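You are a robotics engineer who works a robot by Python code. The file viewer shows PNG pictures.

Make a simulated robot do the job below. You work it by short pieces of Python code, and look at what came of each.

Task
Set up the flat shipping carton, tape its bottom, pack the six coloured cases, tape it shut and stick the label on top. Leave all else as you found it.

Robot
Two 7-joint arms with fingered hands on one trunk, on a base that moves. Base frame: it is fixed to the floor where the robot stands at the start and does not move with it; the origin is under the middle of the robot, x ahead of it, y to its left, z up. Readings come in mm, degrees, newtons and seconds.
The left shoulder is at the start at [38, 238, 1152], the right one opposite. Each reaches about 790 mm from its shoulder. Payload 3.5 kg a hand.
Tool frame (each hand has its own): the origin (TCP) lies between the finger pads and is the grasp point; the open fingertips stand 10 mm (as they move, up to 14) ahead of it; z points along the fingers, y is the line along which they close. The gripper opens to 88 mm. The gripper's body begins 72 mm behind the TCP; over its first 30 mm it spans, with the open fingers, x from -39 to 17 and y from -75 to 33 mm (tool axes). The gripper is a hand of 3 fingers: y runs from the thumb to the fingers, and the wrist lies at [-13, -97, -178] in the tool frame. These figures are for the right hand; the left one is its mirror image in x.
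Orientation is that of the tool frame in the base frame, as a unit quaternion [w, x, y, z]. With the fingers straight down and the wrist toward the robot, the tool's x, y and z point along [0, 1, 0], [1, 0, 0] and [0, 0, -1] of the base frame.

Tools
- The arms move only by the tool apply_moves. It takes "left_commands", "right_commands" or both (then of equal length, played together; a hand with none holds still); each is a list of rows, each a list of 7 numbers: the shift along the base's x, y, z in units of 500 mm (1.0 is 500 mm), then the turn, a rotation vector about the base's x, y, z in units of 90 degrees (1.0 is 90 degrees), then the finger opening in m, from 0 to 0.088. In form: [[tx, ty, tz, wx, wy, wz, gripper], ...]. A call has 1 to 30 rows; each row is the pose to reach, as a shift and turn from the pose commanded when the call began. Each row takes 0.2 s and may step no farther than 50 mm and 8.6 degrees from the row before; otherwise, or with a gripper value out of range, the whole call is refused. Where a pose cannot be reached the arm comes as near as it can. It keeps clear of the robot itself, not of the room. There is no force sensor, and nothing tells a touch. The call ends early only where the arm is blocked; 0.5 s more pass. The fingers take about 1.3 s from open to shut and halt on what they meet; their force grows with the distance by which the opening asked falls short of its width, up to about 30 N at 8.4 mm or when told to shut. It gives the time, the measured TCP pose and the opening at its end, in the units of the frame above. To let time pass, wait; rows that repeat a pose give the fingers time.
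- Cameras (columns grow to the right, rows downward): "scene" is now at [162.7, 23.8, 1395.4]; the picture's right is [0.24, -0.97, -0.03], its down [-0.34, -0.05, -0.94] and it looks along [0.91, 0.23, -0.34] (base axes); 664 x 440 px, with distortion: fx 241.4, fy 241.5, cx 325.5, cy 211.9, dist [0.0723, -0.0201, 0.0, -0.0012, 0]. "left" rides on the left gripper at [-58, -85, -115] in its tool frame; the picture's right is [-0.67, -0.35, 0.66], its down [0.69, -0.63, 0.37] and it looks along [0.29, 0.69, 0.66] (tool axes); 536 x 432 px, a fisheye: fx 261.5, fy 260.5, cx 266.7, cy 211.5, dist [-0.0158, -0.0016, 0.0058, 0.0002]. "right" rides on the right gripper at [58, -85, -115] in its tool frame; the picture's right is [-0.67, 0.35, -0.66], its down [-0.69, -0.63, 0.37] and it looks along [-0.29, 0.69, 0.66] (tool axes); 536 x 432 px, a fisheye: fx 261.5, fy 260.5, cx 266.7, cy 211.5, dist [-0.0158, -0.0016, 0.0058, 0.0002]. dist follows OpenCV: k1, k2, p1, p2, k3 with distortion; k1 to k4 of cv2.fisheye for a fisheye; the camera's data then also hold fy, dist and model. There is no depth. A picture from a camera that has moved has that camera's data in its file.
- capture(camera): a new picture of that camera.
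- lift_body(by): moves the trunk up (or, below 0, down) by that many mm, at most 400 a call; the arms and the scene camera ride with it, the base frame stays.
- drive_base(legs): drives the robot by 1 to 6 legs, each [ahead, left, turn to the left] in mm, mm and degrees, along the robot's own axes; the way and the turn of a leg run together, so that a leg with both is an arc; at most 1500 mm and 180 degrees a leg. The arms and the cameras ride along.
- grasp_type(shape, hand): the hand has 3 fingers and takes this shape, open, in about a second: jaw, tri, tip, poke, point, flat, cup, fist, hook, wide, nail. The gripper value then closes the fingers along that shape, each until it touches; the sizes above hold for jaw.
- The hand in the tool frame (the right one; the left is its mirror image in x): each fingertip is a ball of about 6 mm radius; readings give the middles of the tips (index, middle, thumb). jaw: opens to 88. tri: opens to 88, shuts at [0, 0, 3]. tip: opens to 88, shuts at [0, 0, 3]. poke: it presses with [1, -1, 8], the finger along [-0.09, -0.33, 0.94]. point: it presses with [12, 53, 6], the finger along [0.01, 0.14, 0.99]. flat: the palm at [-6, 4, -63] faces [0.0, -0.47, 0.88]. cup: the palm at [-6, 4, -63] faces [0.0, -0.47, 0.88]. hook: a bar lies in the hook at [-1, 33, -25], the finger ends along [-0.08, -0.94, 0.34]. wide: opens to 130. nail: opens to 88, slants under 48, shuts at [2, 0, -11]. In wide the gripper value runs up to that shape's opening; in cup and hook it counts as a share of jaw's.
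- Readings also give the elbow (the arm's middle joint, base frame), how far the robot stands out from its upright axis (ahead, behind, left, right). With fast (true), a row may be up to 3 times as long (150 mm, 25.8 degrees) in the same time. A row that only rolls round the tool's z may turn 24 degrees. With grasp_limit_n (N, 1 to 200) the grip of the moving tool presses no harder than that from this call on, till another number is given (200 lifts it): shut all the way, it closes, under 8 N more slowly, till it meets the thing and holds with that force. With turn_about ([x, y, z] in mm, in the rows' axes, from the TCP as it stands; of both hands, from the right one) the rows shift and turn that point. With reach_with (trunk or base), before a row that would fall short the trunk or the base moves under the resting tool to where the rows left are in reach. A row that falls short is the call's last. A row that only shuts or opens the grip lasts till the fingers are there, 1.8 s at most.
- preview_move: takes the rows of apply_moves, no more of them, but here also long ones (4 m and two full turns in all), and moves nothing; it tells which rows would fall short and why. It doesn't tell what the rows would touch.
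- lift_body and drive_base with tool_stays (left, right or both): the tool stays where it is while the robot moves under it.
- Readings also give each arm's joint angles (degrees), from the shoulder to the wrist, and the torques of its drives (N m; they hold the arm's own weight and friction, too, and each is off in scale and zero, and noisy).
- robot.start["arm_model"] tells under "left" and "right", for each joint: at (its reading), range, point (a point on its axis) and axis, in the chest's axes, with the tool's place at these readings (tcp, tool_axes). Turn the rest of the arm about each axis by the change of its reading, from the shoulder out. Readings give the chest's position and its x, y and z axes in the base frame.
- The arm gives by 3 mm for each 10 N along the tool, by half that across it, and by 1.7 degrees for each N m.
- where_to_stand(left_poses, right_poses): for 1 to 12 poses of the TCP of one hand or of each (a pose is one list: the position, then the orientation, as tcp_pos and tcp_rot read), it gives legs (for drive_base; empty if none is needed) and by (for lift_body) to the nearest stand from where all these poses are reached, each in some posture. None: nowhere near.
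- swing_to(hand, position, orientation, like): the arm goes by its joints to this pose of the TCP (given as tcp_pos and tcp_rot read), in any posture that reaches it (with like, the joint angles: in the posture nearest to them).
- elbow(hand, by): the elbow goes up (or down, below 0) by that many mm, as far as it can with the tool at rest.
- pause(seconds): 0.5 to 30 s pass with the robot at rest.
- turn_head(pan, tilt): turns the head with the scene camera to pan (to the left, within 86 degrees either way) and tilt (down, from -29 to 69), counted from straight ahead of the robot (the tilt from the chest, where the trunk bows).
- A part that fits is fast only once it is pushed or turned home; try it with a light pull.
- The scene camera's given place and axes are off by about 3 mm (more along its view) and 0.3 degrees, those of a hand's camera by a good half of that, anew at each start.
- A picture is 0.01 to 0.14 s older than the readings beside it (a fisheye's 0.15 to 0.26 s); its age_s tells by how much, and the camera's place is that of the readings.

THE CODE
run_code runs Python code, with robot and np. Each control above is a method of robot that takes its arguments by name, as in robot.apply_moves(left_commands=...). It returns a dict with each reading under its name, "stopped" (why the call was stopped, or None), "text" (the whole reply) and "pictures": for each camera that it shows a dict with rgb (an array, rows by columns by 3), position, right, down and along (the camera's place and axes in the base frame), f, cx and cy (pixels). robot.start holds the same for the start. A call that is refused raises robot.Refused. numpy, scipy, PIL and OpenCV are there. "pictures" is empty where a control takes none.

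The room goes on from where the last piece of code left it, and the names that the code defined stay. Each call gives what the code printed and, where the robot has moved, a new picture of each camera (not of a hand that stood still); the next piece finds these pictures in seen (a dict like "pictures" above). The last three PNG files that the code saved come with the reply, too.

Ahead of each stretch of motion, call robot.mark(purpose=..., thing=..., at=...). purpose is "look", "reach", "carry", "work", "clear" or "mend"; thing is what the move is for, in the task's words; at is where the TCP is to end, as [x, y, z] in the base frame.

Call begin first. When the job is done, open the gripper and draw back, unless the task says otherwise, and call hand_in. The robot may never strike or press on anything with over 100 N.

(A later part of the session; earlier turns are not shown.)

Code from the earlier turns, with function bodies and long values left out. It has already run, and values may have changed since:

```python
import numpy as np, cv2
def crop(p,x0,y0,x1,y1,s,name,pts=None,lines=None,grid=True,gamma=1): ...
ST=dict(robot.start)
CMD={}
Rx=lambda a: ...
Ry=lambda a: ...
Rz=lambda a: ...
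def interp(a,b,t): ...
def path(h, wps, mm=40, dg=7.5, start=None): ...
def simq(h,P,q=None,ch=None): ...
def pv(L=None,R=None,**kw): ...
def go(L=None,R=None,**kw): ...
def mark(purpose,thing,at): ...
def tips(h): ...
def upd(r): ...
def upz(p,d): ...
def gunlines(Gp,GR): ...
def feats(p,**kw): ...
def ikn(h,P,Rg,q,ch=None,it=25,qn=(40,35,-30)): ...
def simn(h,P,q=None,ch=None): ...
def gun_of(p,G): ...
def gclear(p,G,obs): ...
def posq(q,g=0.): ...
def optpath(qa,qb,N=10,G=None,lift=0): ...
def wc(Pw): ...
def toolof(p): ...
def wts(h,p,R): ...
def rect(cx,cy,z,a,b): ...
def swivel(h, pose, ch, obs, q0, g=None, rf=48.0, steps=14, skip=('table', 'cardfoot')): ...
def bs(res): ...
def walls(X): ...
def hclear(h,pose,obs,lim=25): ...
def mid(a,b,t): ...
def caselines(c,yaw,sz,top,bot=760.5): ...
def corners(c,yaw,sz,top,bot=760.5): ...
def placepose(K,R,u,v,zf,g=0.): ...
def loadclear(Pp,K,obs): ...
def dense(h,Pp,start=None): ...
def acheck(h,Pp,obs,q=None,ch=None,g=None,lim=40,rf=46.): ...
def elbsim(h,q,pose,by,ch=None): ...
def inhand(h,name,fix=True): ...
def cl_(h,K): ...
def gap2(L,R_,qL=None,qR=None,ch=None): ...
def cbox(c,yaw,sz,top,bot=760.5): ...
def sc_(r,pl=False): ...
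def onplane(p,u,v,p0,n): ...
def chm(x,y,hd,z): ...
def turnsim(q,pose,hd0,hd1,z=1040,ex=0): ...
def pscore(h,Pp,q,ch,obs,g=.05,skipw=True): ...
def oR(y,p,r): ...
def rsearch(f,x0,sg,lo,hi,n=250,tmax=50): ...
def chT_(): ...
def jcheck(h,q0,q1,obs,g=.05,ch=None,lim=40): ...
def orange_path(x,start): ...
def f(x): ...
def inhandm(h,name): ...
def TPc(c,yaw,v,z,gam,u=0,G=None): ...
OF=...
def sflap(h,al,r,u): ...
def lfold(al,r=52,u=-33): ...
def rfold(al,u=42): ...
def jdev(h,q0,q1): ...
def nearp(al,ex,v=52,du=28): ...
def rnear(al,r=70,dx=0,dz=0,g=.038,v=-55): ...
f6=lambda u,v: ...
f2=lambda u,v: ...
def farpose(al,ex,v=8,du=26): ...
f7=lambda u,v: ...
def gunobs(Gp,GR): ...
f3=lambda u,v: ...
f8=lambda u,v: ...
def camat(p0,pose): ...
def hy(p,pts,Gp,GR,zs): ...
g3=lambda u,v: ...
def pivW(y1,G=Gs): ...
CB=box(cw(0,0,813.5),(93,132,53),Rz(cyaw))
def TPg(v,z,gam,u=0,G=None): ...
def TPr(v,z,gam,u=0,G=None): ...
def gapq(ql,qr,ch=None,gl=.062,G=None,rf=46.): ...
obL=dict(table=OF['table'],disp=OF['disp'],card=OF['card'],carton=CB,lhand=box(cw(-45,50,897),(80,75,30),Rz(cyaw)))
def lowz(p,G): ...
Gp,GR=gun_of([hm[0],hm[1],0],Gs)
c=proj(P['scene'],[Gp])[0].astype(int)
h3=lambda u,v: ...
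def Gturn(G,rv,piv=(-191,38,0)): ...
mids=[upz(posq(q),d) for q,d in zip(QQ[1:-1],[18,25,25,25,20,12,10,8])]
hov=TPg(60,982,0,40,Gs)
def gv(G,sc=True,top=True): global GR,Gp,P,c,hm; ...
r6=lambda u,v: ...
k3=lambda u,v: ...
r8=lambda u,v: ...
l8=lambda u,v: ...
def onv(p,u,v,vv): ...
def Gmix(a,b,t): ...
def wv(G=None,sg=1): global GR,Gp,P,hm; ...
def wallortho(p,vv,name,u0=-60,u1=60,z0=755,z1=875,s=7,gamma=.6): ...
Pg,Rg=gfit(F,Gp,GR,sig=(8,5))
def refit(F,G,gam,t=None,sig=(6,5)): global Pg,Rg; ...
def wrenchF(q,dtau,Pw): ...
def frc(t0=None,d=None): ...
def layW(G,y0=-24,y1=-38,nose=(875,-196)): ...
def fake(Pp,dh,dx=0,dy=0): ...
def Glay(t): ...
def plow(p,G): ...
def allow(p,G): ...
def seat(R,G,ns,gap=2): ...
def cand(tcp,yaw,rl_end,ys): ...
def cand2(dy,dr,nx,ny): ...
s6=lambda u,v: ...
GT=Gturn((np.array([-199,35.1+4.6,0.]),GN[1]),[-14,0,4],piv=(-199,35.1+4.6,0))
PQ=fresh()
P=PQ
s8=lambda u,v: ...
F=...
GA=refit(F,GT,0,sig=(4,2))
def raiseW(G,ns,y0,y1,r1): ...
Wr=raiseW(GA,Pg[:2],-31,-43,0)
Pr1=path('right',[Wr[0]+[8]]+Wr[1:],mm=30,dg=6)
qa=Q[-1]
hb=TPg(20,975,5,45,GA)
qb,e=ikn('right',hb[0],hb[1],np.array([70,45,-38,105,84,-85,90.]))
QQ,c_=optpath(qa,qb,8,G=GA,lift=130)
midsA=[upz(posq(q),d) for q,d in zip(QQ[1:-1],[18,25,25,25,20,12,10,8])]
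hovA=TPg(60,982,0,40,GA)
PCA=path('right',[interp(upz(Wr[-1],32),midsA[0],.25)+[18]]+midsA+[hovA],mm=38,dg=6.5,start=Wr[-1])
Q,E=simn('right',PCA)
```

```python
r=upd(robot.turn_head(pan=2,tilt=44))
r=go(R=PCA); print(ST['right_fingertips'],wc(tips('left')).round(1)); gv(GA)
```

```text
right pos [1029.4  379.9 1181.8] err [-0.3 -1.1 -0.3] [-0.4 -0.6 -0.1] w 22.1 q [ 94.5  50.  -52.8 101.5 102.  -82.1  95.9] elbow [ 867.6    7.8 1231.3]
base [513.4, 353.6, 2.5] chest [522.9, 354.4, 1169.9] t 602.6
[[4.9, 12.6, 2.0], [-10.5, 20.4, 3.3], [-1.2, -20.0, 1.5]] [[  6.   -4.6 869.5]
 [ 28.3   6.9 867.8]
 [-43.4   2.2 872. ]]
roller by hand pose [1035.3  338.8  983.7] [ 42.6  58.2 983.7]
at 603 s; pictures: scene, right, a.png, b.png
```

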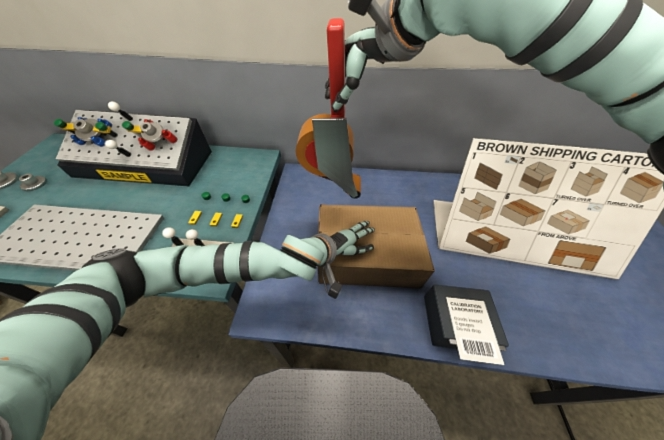

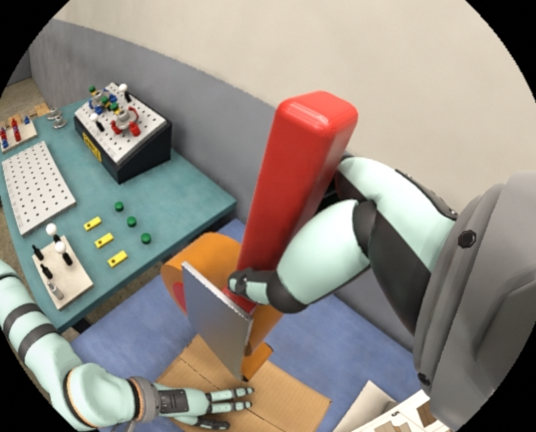

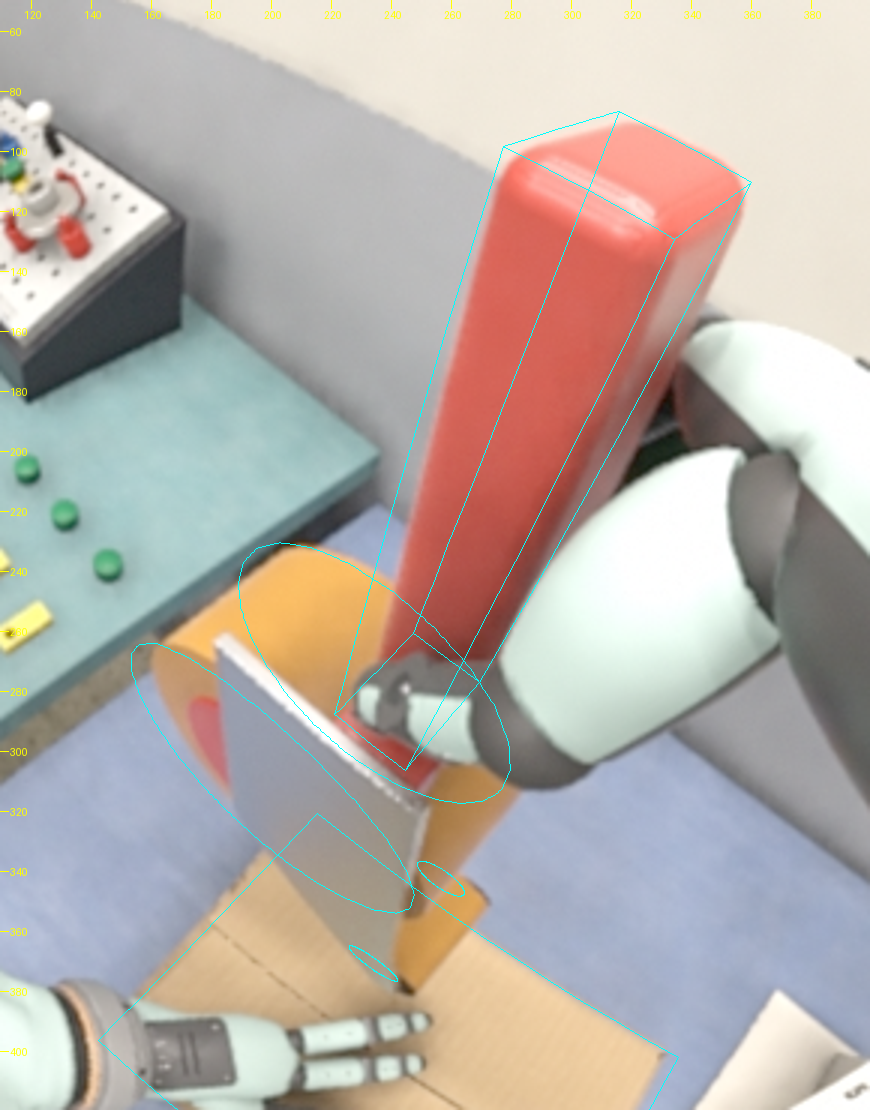

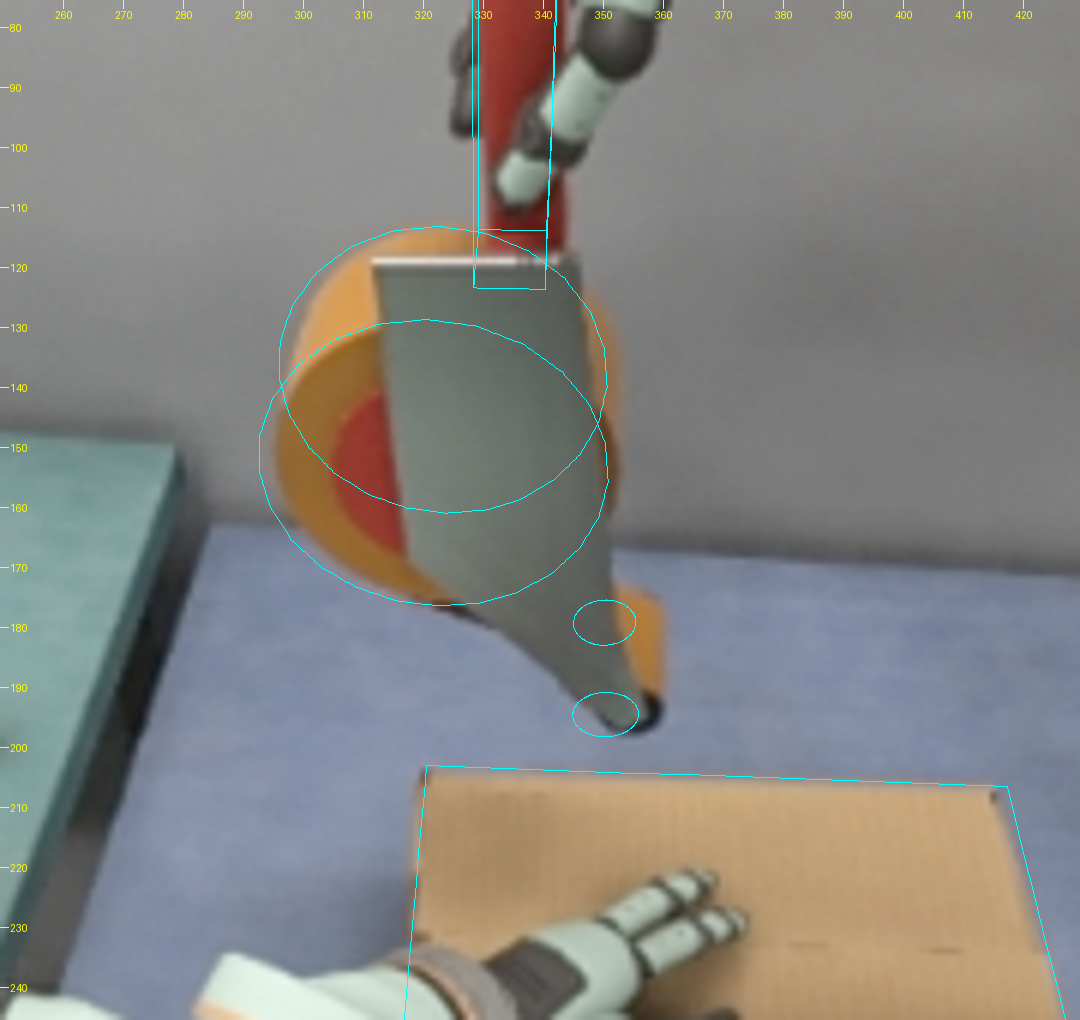

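```python
x0,y0=max(0,c[0]-100),max(0,c[1]-110); s6=lambda u,v:(x0+u/6-.5,y0+v/6-.5)
F=feats(P['right'],handle=[k3(498,185),k3(460,330),k3(415,510),k3(382,650),k3(742,215),k3(690,340),k3(620,480),k3(635,123),k3(710,152)],roll=[k3(300,543),k3(250,570),k3(185,618),k3(370,570),k3(515,800),k3(460,868)],rim_m=[k3(152,660),k3(170,730),k3(215,800)],roller=[k3(487,907),k3(450,950),k3(415,988)])
F+=feats(P['scene'],rim=[s6(430,226),s6(330,285),s6(618,360)],rim_m=[s6(275,450),s6(305,535),s6(400,597)],handle=[s6(482,20),s6(488,220),s6(567,230)],at_roller_m=[s6(632,710)],roller=[s6(664,640)])
GB=refit(F,GA,0,sig=(8,6)); Gl=GB
ql1=np.array(ST['left_joint angles'])
PD=path('right',[TPg(145,968,-9,22),TPg(188,895,-26,2),TPg(175,842,-34,0),TPg(160,820,-35,0)+[14],TPg(157,819,-35,0)+[4]],mm=34,dg=5.5)
Q2=acheck('right',PD,{**OF,'carton':CB},lim=80); print([gapq(ql1,q,G=Gl)[1][0] for q in Q2]); print([gapq(ql1,q,G=Gl)[0][0] for q in Q2]); print([gclear(p,Gl,{'c':CB})['c'] for p in PD]); print(pv(R=PD))
```

```text
roller [1036.8  330.1  986.3] euler zyx [-62.1  87.9 -63.5]
[('rhandle', 1.1), ('rhandle', 0.7), ('rhandle', -0.0), ('rhandle', -1.1), ('rhandle', 0.3), ('rhandle', 1.3), ('rhandle', 1.7), ('rhandle', -0.5), ('rhandle', 0.4), ('rroll', 2.5), ('rroll', 0.9), ('rroll', 2.3), ('rroll', 1.1), ('rroll', -0.7), ('rroll', -1.9), ('rrim-', -0.7), ('rrim-', -1.0), ('rrim-', 1.7), ('rroller', 2.0), ('rroller', 0.2), ('rroller', -1.1), ('srim', -0.4), ('srim', -2.0), ('srim', -2.2), ('srim-', 0.8), ('srim-', 0.7), ('srim-', 0.9), ('shandle', 0.0), ('shandle', -0.3), ('shandle', 1.1), ('s@roller-', 0.6), ('sroller', 1.3)]
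[-198.9   43.8   -2.5] [-13.2  -0.2   4.4]
roller in carton [ 43.8  49.5 986.3] rot vs ideal (gun axes) [-0.2 -0.9 -1.9]
tips in gun [[-199.8, 51.8, 8.6], [-191.0, 41.3, 19.1], [-196.8, 39.0, -21.9]]
right n 15 err 0.001 margin 14 qend [104.  -6. -80.  53.  92. -91. 100.] elb [ 841.  294. 1180.] {}
[56, 55, 57, 56, 51, 50, 51, 55, 62, 66, 73, 82, 82, 80, 78]
[191, 182, 177, 176, 162, 147, 134, 121, 111, 103, 98, 84, 73, 64, 63]
[99, 95, 91, 88, 74, 62, 53, 48, 48, 38, 33, 28, 21, 13, 10]
every row is in reach
right fingertips at the last pose, as now bent (base frame): [[995.0, 593.0, 953.0], [1005.0, 580.0, 952.0], [964.0, 581.0, 958.0]]
at 603 s; pictures: scene, b.png
```

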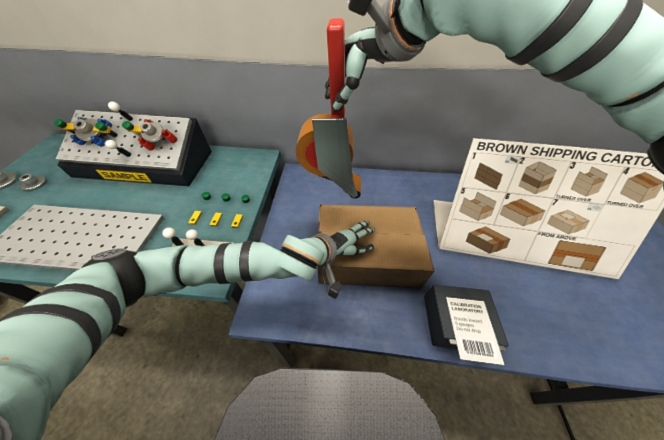

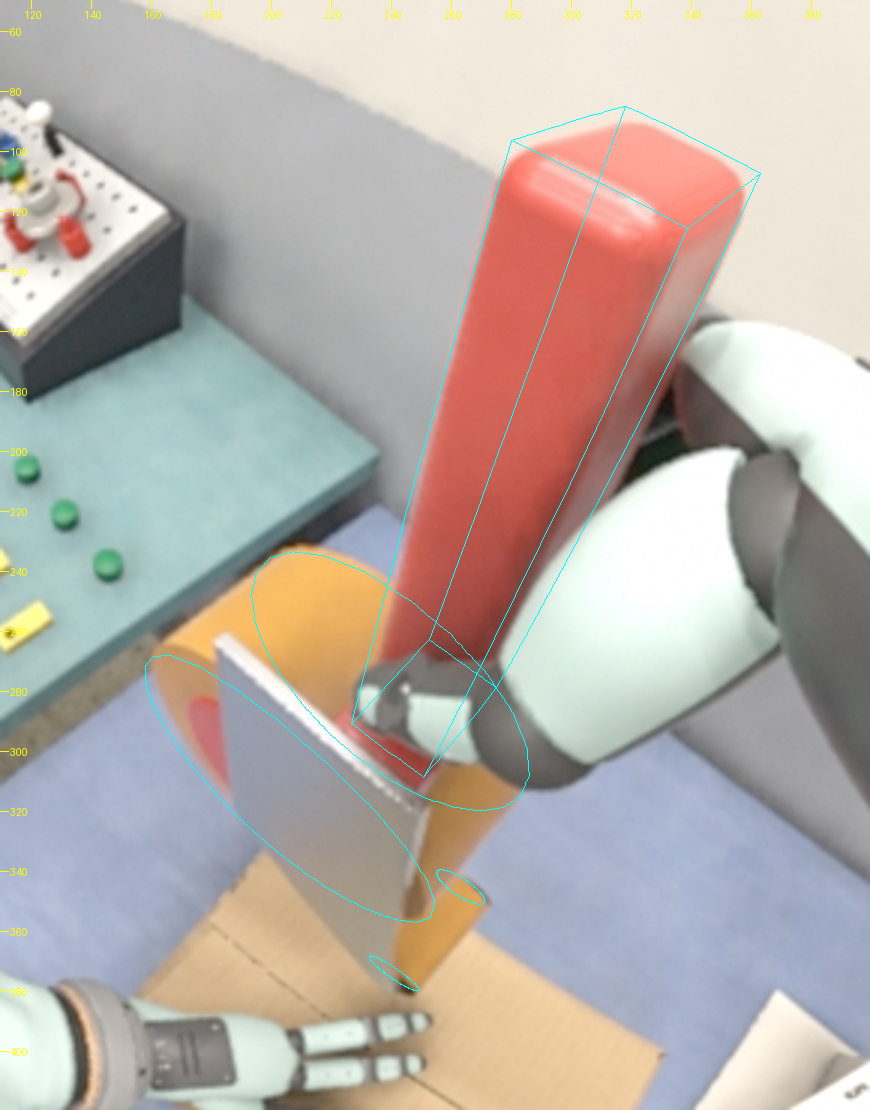

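```python
mark('work','tape gun on the left end wall',TPg(139,858,-35)[0])
r=go(R=PD); wv(GB); tau0=np.array(ST['right_joint torques']); print(tau0)
crop(P['left'],130,350,270,432,7,'/tmp/c.png',gamma=.6,lines=gunlines(Gp,GR)[:4])
```

```text
right pos [984.4 585.3 957.4] err [-0.3 -1.2  0.6] [-0.  -0.1 -0. ] w 22.3 q [108.5  -4.5 -87.   55.7  97.2 -86.4 101.5] elbow [ 842.3  294.3 1197.7]
base [513.4, 353.6, 2.5] chest [524.5, 354.5, 1169.4] t 607.0
roller by hand pose [ -1.3 158.3 819. ] [[4.9, 12.6, 2.0], [-10.5, 20.4, 3.3], [0.8, -20.5, 0.7]]
[17.1  5.6  5.4 -1.  -0.3 -0.4 -0.1]
at 607 s; pictures: scene, right, a.png, b.png, c.png
```

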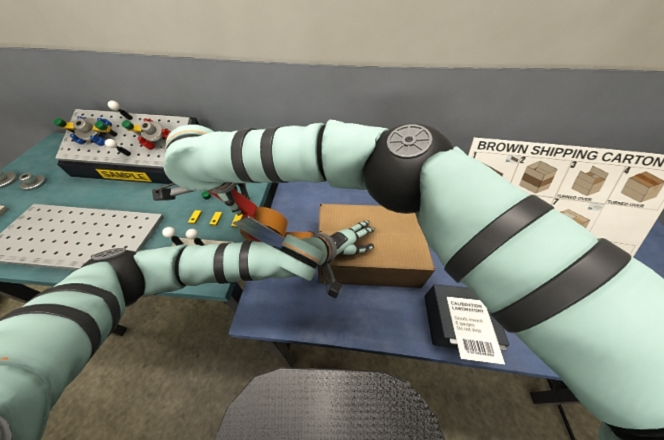

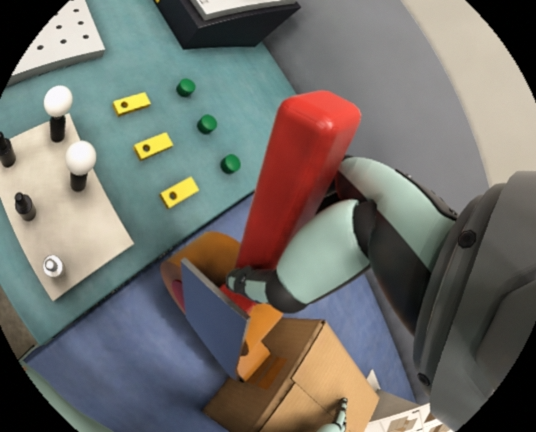

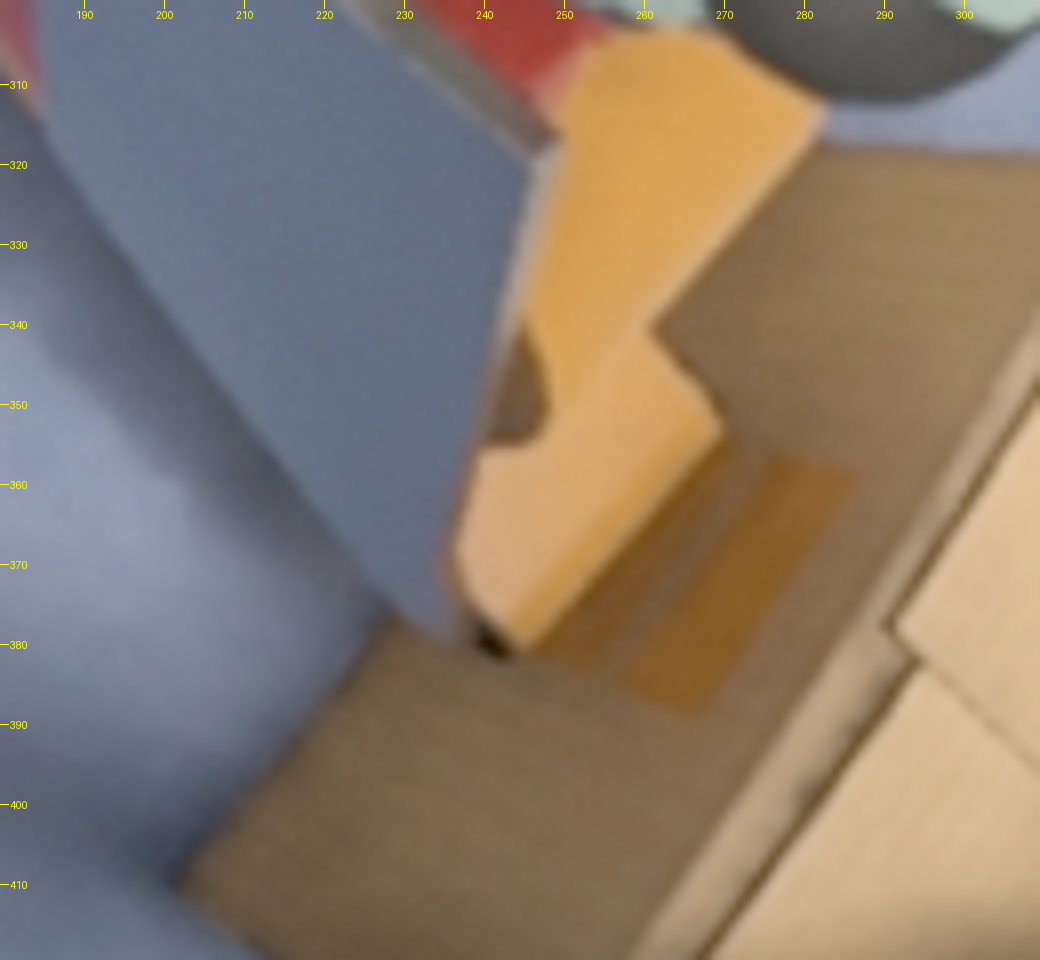

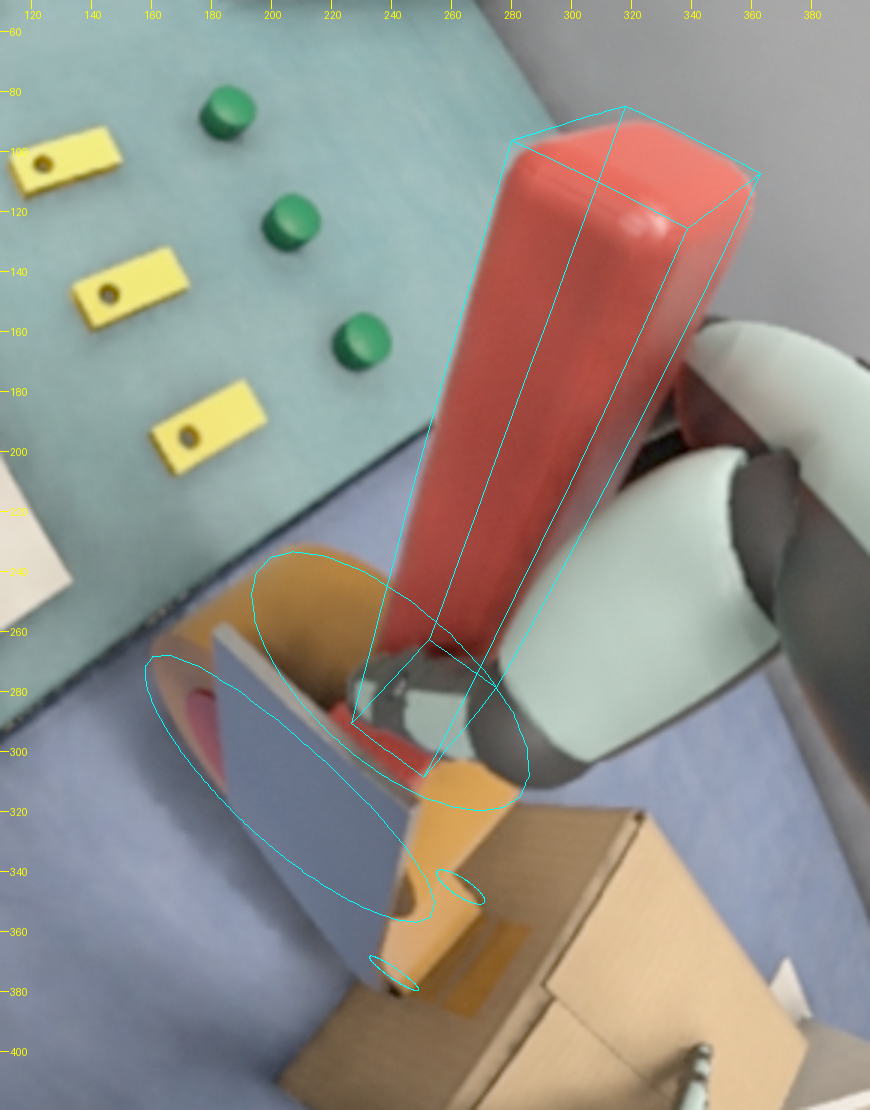

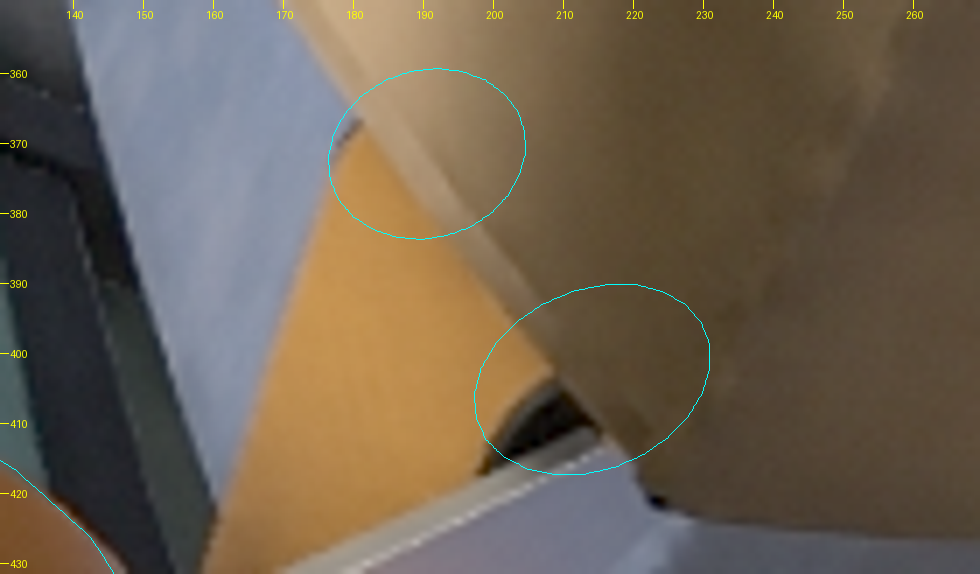

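```python
wallortho(P['right'],131.5,'/tmp/a.png')
```

```text
at 607 s; pictures: a.png
```

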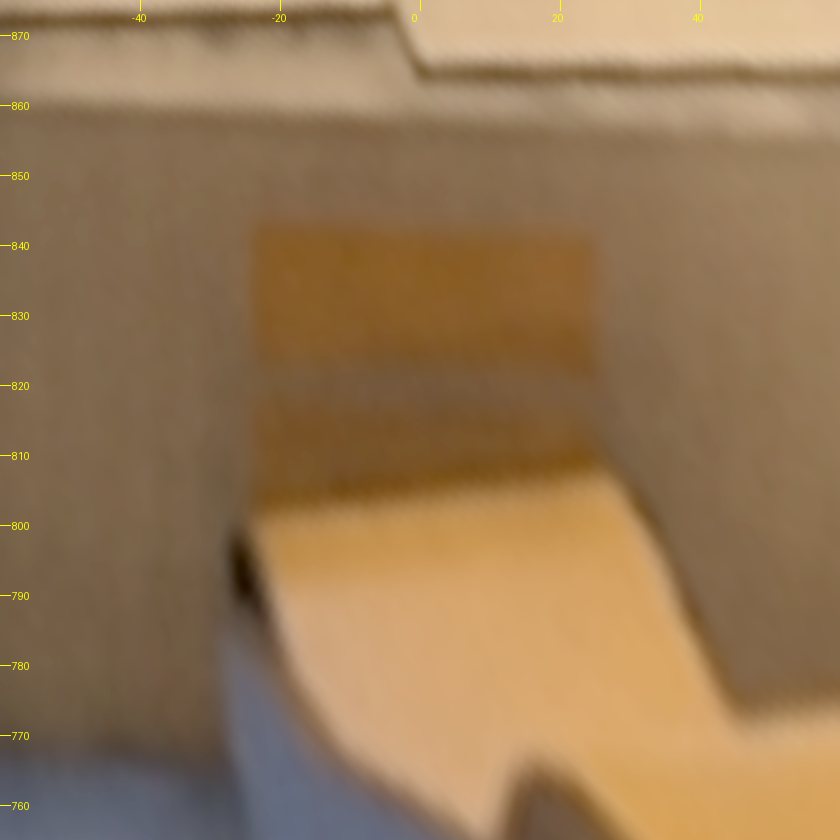

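```python
r=go(R=path('right',[TPg(146,810,-35,0)+[7],TPg(134.5,809,-35,0)+[4],TPg(134.5,818,-35,0)+[3]])); wv(GB); frc(); wallortho(P['right'],131.5,'/tmp/a.png')
```

```text
right pos [983.6 564.3 956.1] err [-1.6  0.3  0.3] [ 0.9  0.2 -0. ] w 22.6 q [107.6   1.4 -87.7  64.8  95.9 -85.9 105.1] elbow [ 859.1  265.9 1205.8]
base [513.4, 353.7, 2.5] chest [524.8, 354.9, 1169.4] t 609.2
roller by hand pose [ -1.3 137.9 817.3] [[5.8, 12.7, 2.1], [-9.1, 19.3, 3.4], [-1.7, -20.0, 1.1]]
dtau [0.94, 0.42, -0.63, 0.05, -0.05, -1.44, -0.29] F6,F7 [4.8 2.9]
at 609 s; pictures: scene, right, b.png, a.png
```

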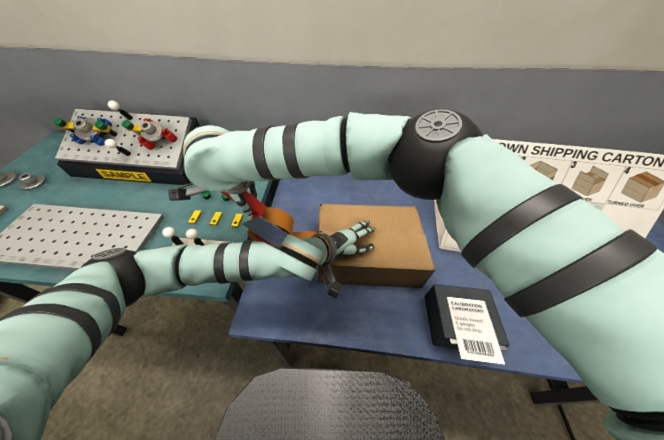

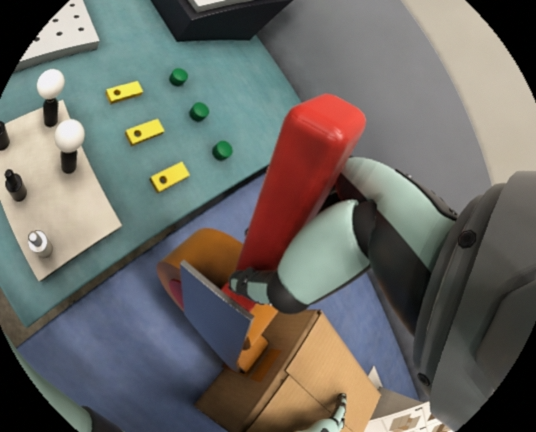

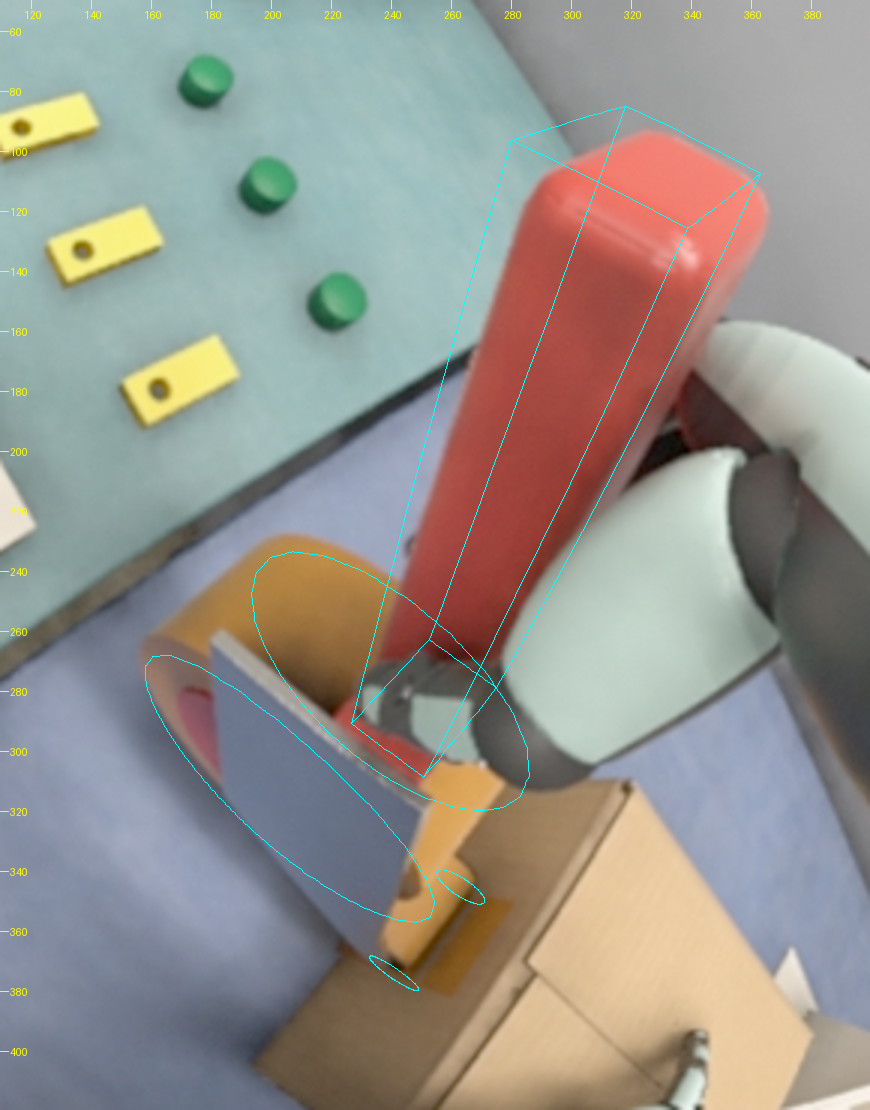

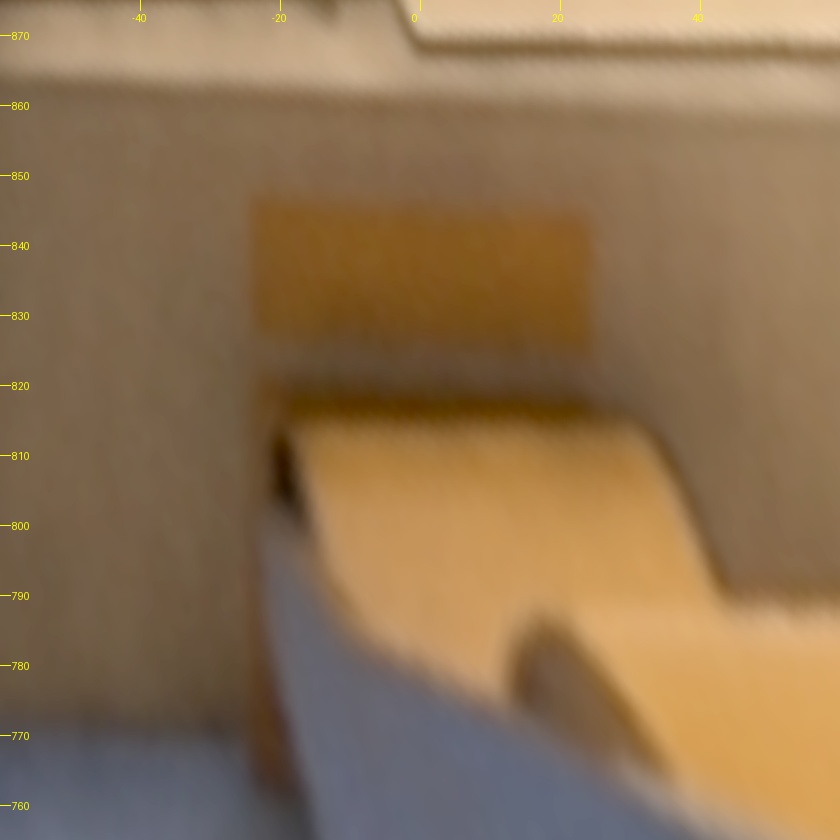

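```python
r=go(R=path('right',[TPg(129.5,817,-35,0)+[2.6],TPg(129.5,833,-35,0)+[4]])); wv(GB); frc(); wallortho(P['right'],131.5,'/tmp/a.png')
```

```text
right pos [983.3 560.2 971.8] err [-2.   1.2  1. ] [1.4 0.2 0.1] w 22.7 q [108.8   3.7 -86.6  67.7  97.  -86.9 105.8] elbow [ 863.5  254.8 1217.2]
base [513.4, 353.6, 2.5] chest [523.2, 355.0, 1168.8] t 610.8
roller by hand pose [ -1.9 134.1 831. ] [[5.8, 12.7, 2.1], [-9.1, 19.3, 3.4], [-1.7, -20.0, 1.1]]
dtau [0.34, 0.67, -1.45, 0.09, -0.04, -2.14, -0.59] F6,F7 [7.2 6. ]
at 611 s; pictures: scene, right, b.png, a.png
```

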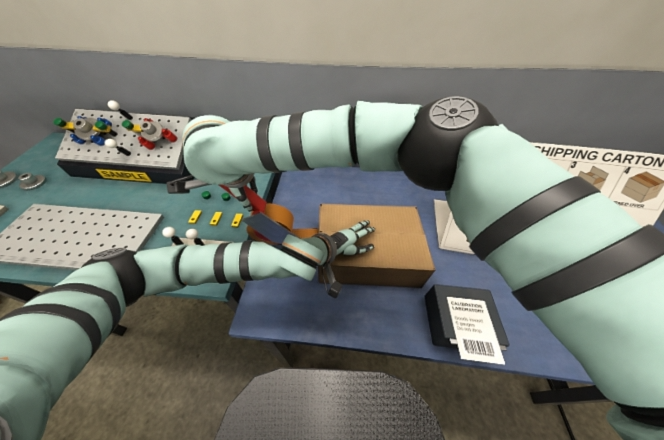

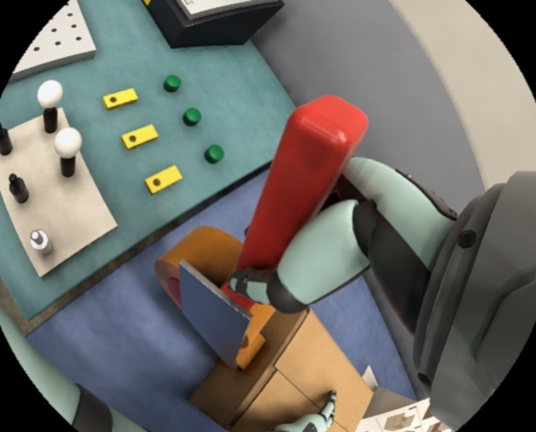

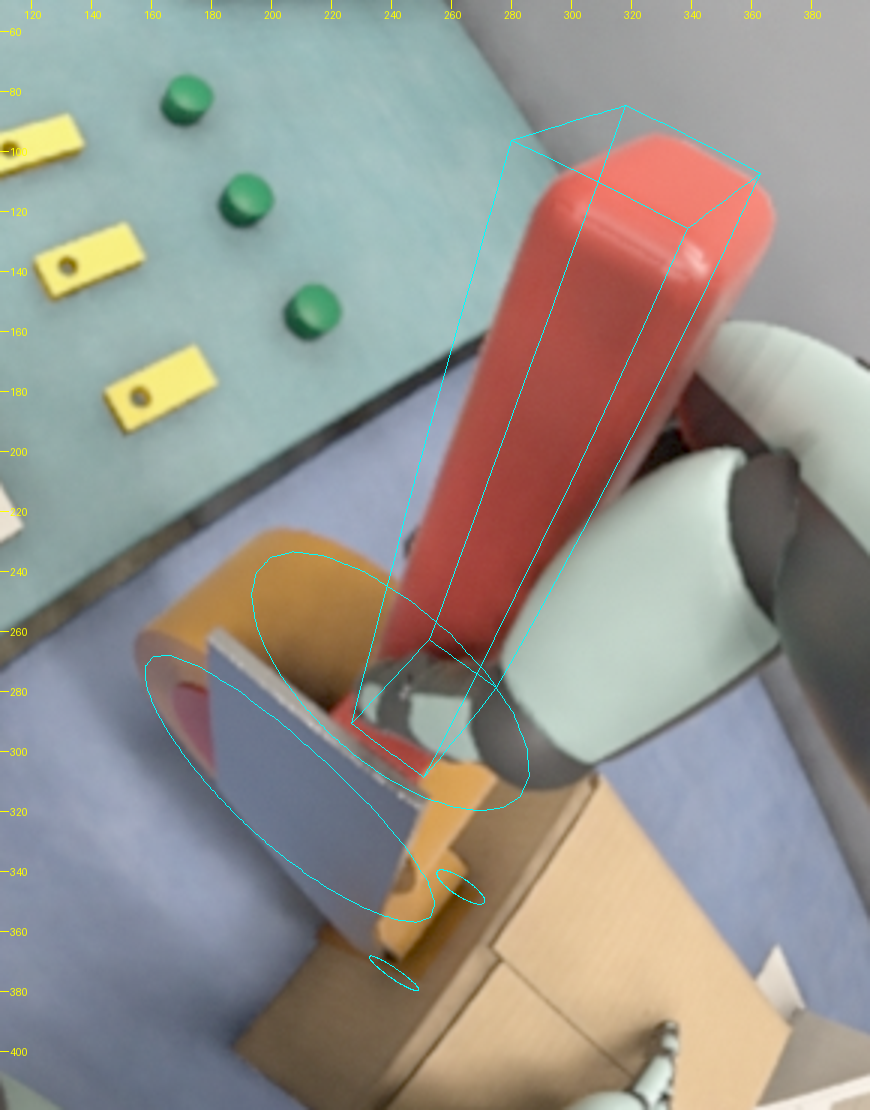

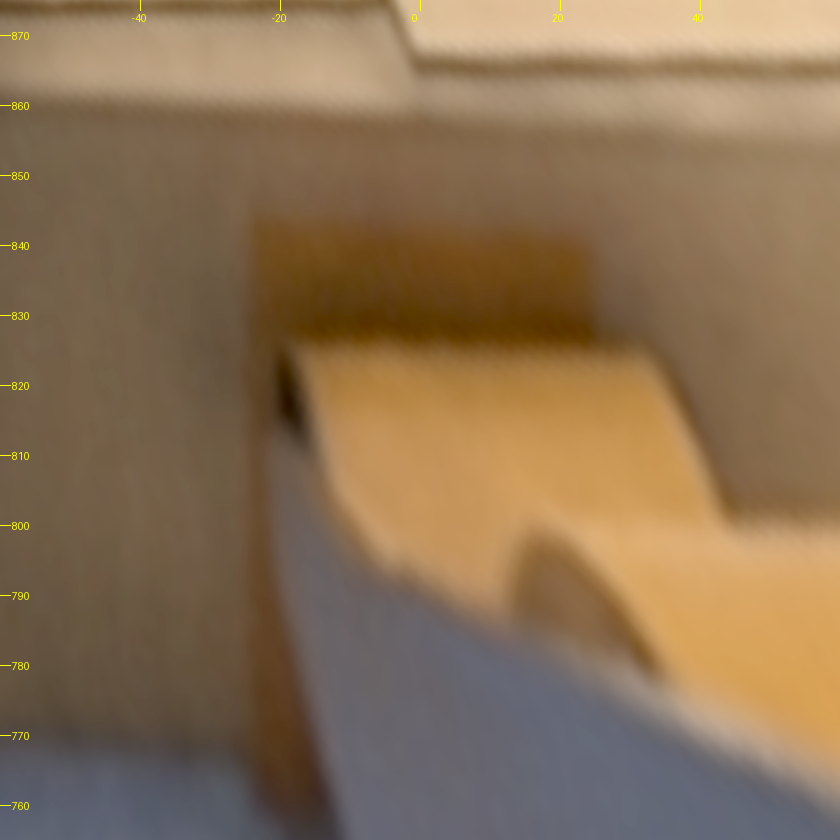

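```python
F=feats(P['right'],handle=[k3(535,210),k3(490,335),k3(430,510),k3(385,650),k3(772,240),k3(715,340),k3(640,465),k3(660,134),k3(735,166)],roll=[k3(275,528),k3(225,555),k3(165,608),k3(360,557),k3(495,778),k3(455,830)],rim_m=[k3(135,655),k3(155,720),k3(200,785)],roller=[k3(467,875),k3(432,918),k3(398,957)])
GC=refit(F,Gturn(GB,[0,0,-3]),-35,sig=(6,5)); print('cmd roller',wc(gun_of(CMD['right'],GC)[0]).round(1))
crop(P['right'],225,345,265,385,22,'/tmp/a.png',gamma=.55)
Gl=GC
WE=[(139,852,-34),(139,860,-24),(138.5,866,-10),(137,871,4),(134,874,15),(128,875,23),(118,875,27),(106,875,28)]
ql1=np.array(ST['left_joint angles']); Pe=path('right',[TPg(*w) for w in WE],mm=6,dg=5); Q,E=simn('right',Pe); print(len(Pe),pv(R=Pe)[:100],[gapq(ql1,q)[1][0] for q in Q],Q[-1].round())
```

```text
roller [993.1 425.4 822. ] euler zyx [-86.4  60.5 -89.8]
[('rhandle', 1.2), ('rhandle', 0.7), ('rhandle', -0.5), ('rhandle', -2.4), ('rhandle', -0.0), ('rhandle', 0.5), ('rhandle', 1.2), ('rhandle', -0.7), ('rhandle', -0.2), ('rroll', 0.8), ('rroll', 1.1), ('rroll', 0.8), ('rroll', 0.2), ('rroll', -1.9), ('rroll', -2.6), ('rrim-', -2.3), ('rrim-', 0.6), ('rrim-', 2.9), ('rroller', 2.5), ('rroller', 0.9), ('rroller', -0.7)]
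[-197.6   43.1   -2.5] [-11.7   1.2   0.6]
roller in carton [  2.3 145.7 822. ] rot vs ideal (gun axes) [-1.7 -1.2  5.5]
tips in gun [[-198.1, 51.6, 8.7], [-190.1, 40.5, 17.6], [-196.3, 38.0, -21.9]]
cmd roller [  4.3 140.8 823.7]
50 every row is in reach
right fingertips at the last pose, as now bent (base frame): [[1001.0, 338.0,  [60, 59, 58, 55, 54, 52, 51, 49, 48, 47, 45, 44, 43, 42, 41, 40, 39, 37, 36, 35, 34, 33, 33, 32, 31, 30, 29, 28, 27, 27, 26, 25, 25, 24, 24, 23, 23, 22, 21, 20, 19, 18, 16, 14, 12, 10, 8, 6, 3, 0] [ 44.  43. -22. 121.  81. -69.  86.]
at 611 s; pictures: scene, b.png, a.png
```

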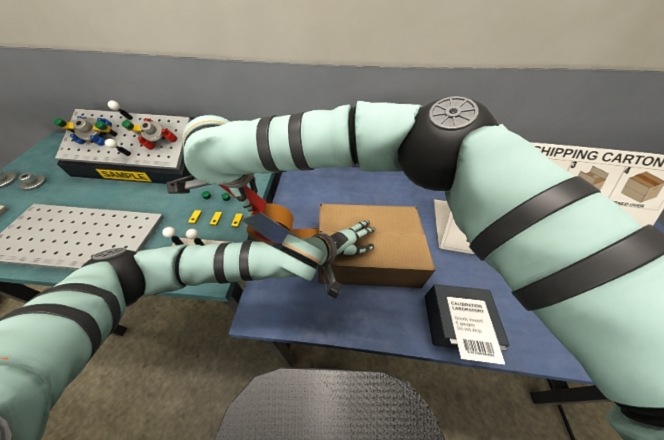

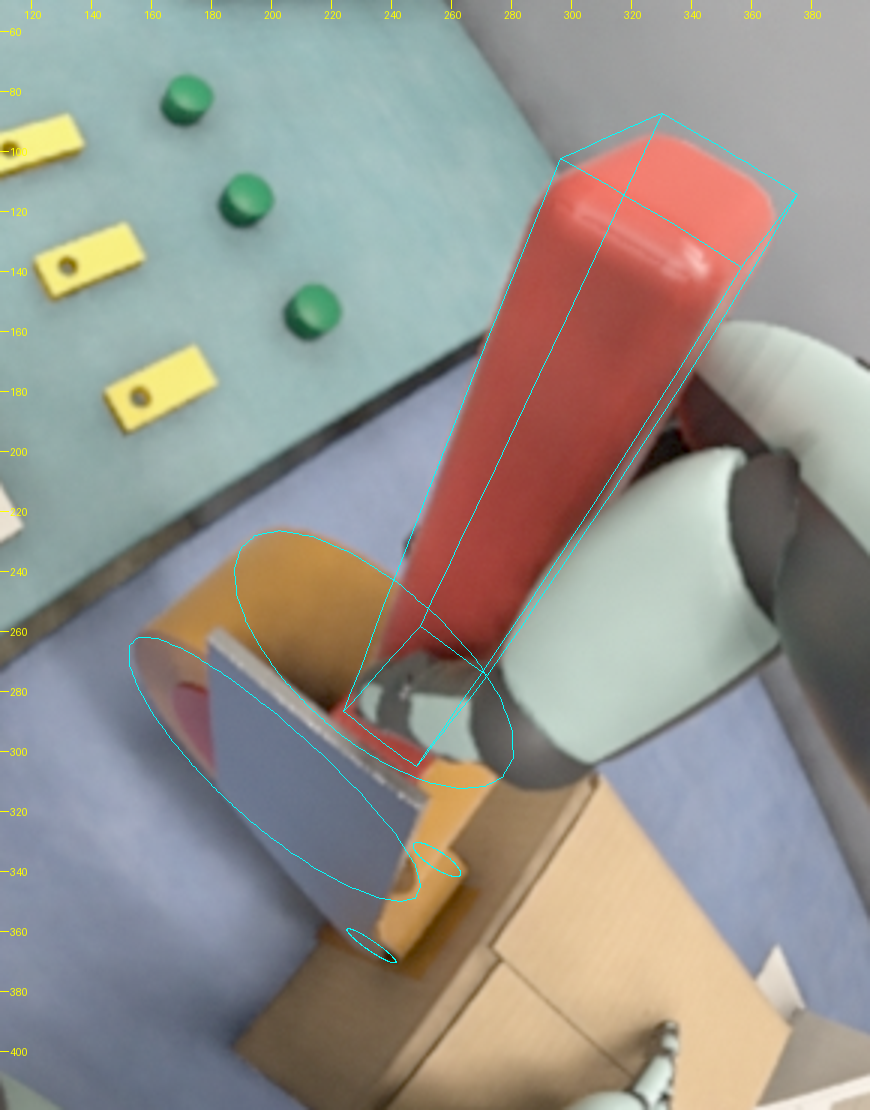

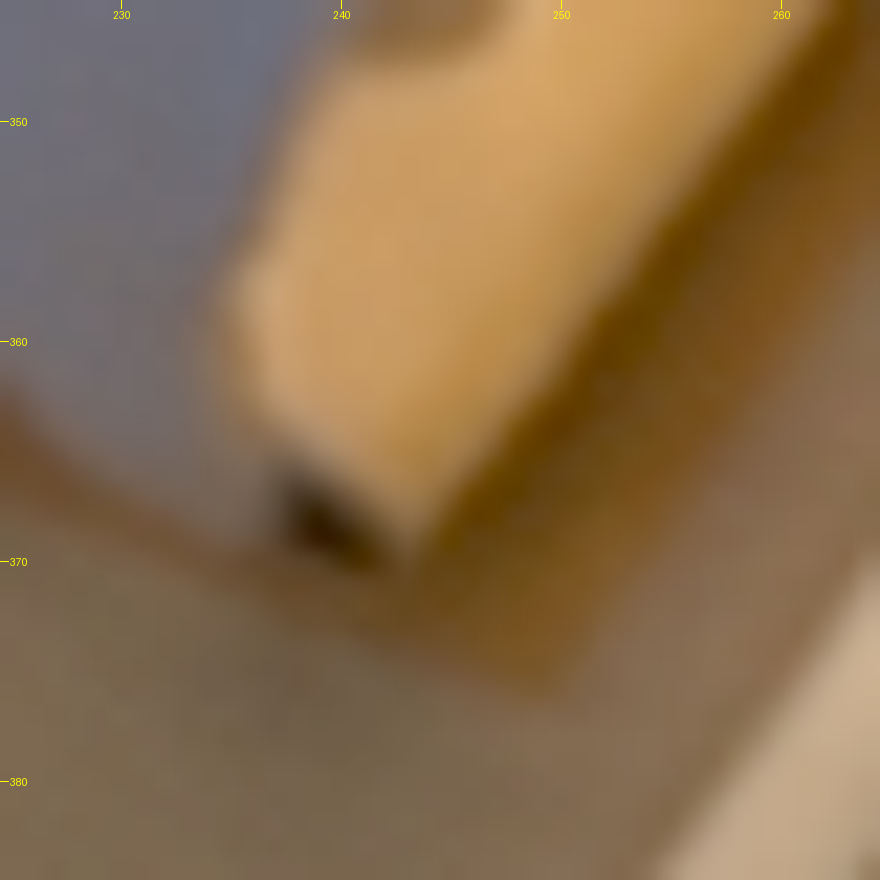

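```python
def rpath(a,Wl_,f=None,dr=5.,dg=5.5):
    f=f or TPg; out=[]; a=np.array(a,float)
    for w in Wl_:
        w=np.array(w,float); n=max(1,int(np.ceil(max(np.hypot(*(w-a)[:2])/dr,abs(w[2]-a[2])/dg))))
        out+=[f(*(a+(w-a)*(i+1)/n)) for i in range(n)]; a=w
    return out
cur=(140.8,823.7,-31.2,4.3); print(np.degrees((TPg(*cur)[1]*CMD['right'][1].inv()).as_rotvec()))
nx=(140.3,856,-31,2.5)
r=go(R=rpath(cur,[nx],dr=5.5)); cur=nx; wv(GC); frc(); wallortho(P['right'],131.5,'/tmp/a.png')
```

```text
[-0.2  0.  -1.8]
right pos [ 986.7  560.2 1002.1] err [-1.1  1.6 -1.1] [ 1.4  0.3 -0.2] w 22.9 q [111.7   4.5 -84.7  66.5 101.4 -90.6 106.6] elbow [ 858.7  259.2 1234.3]
base [513.5, 353.7, 2.5] chest [523.4, 355.4, 1168.8] t 612.5
roller by hand pose [ -1.5 146.8 854. ] [[5.8, 12.7, 2.1], [-9.1, 19.3, 3.4], [2.0, -19.2, 1.6]]
dtau [0.64, 0.98, -1.66, -0.47, -0.14, -2.38, -0.67] F6,F7 [7.7 6.4]
at 612 s; pictures: scene, right, b.png, a.png
```

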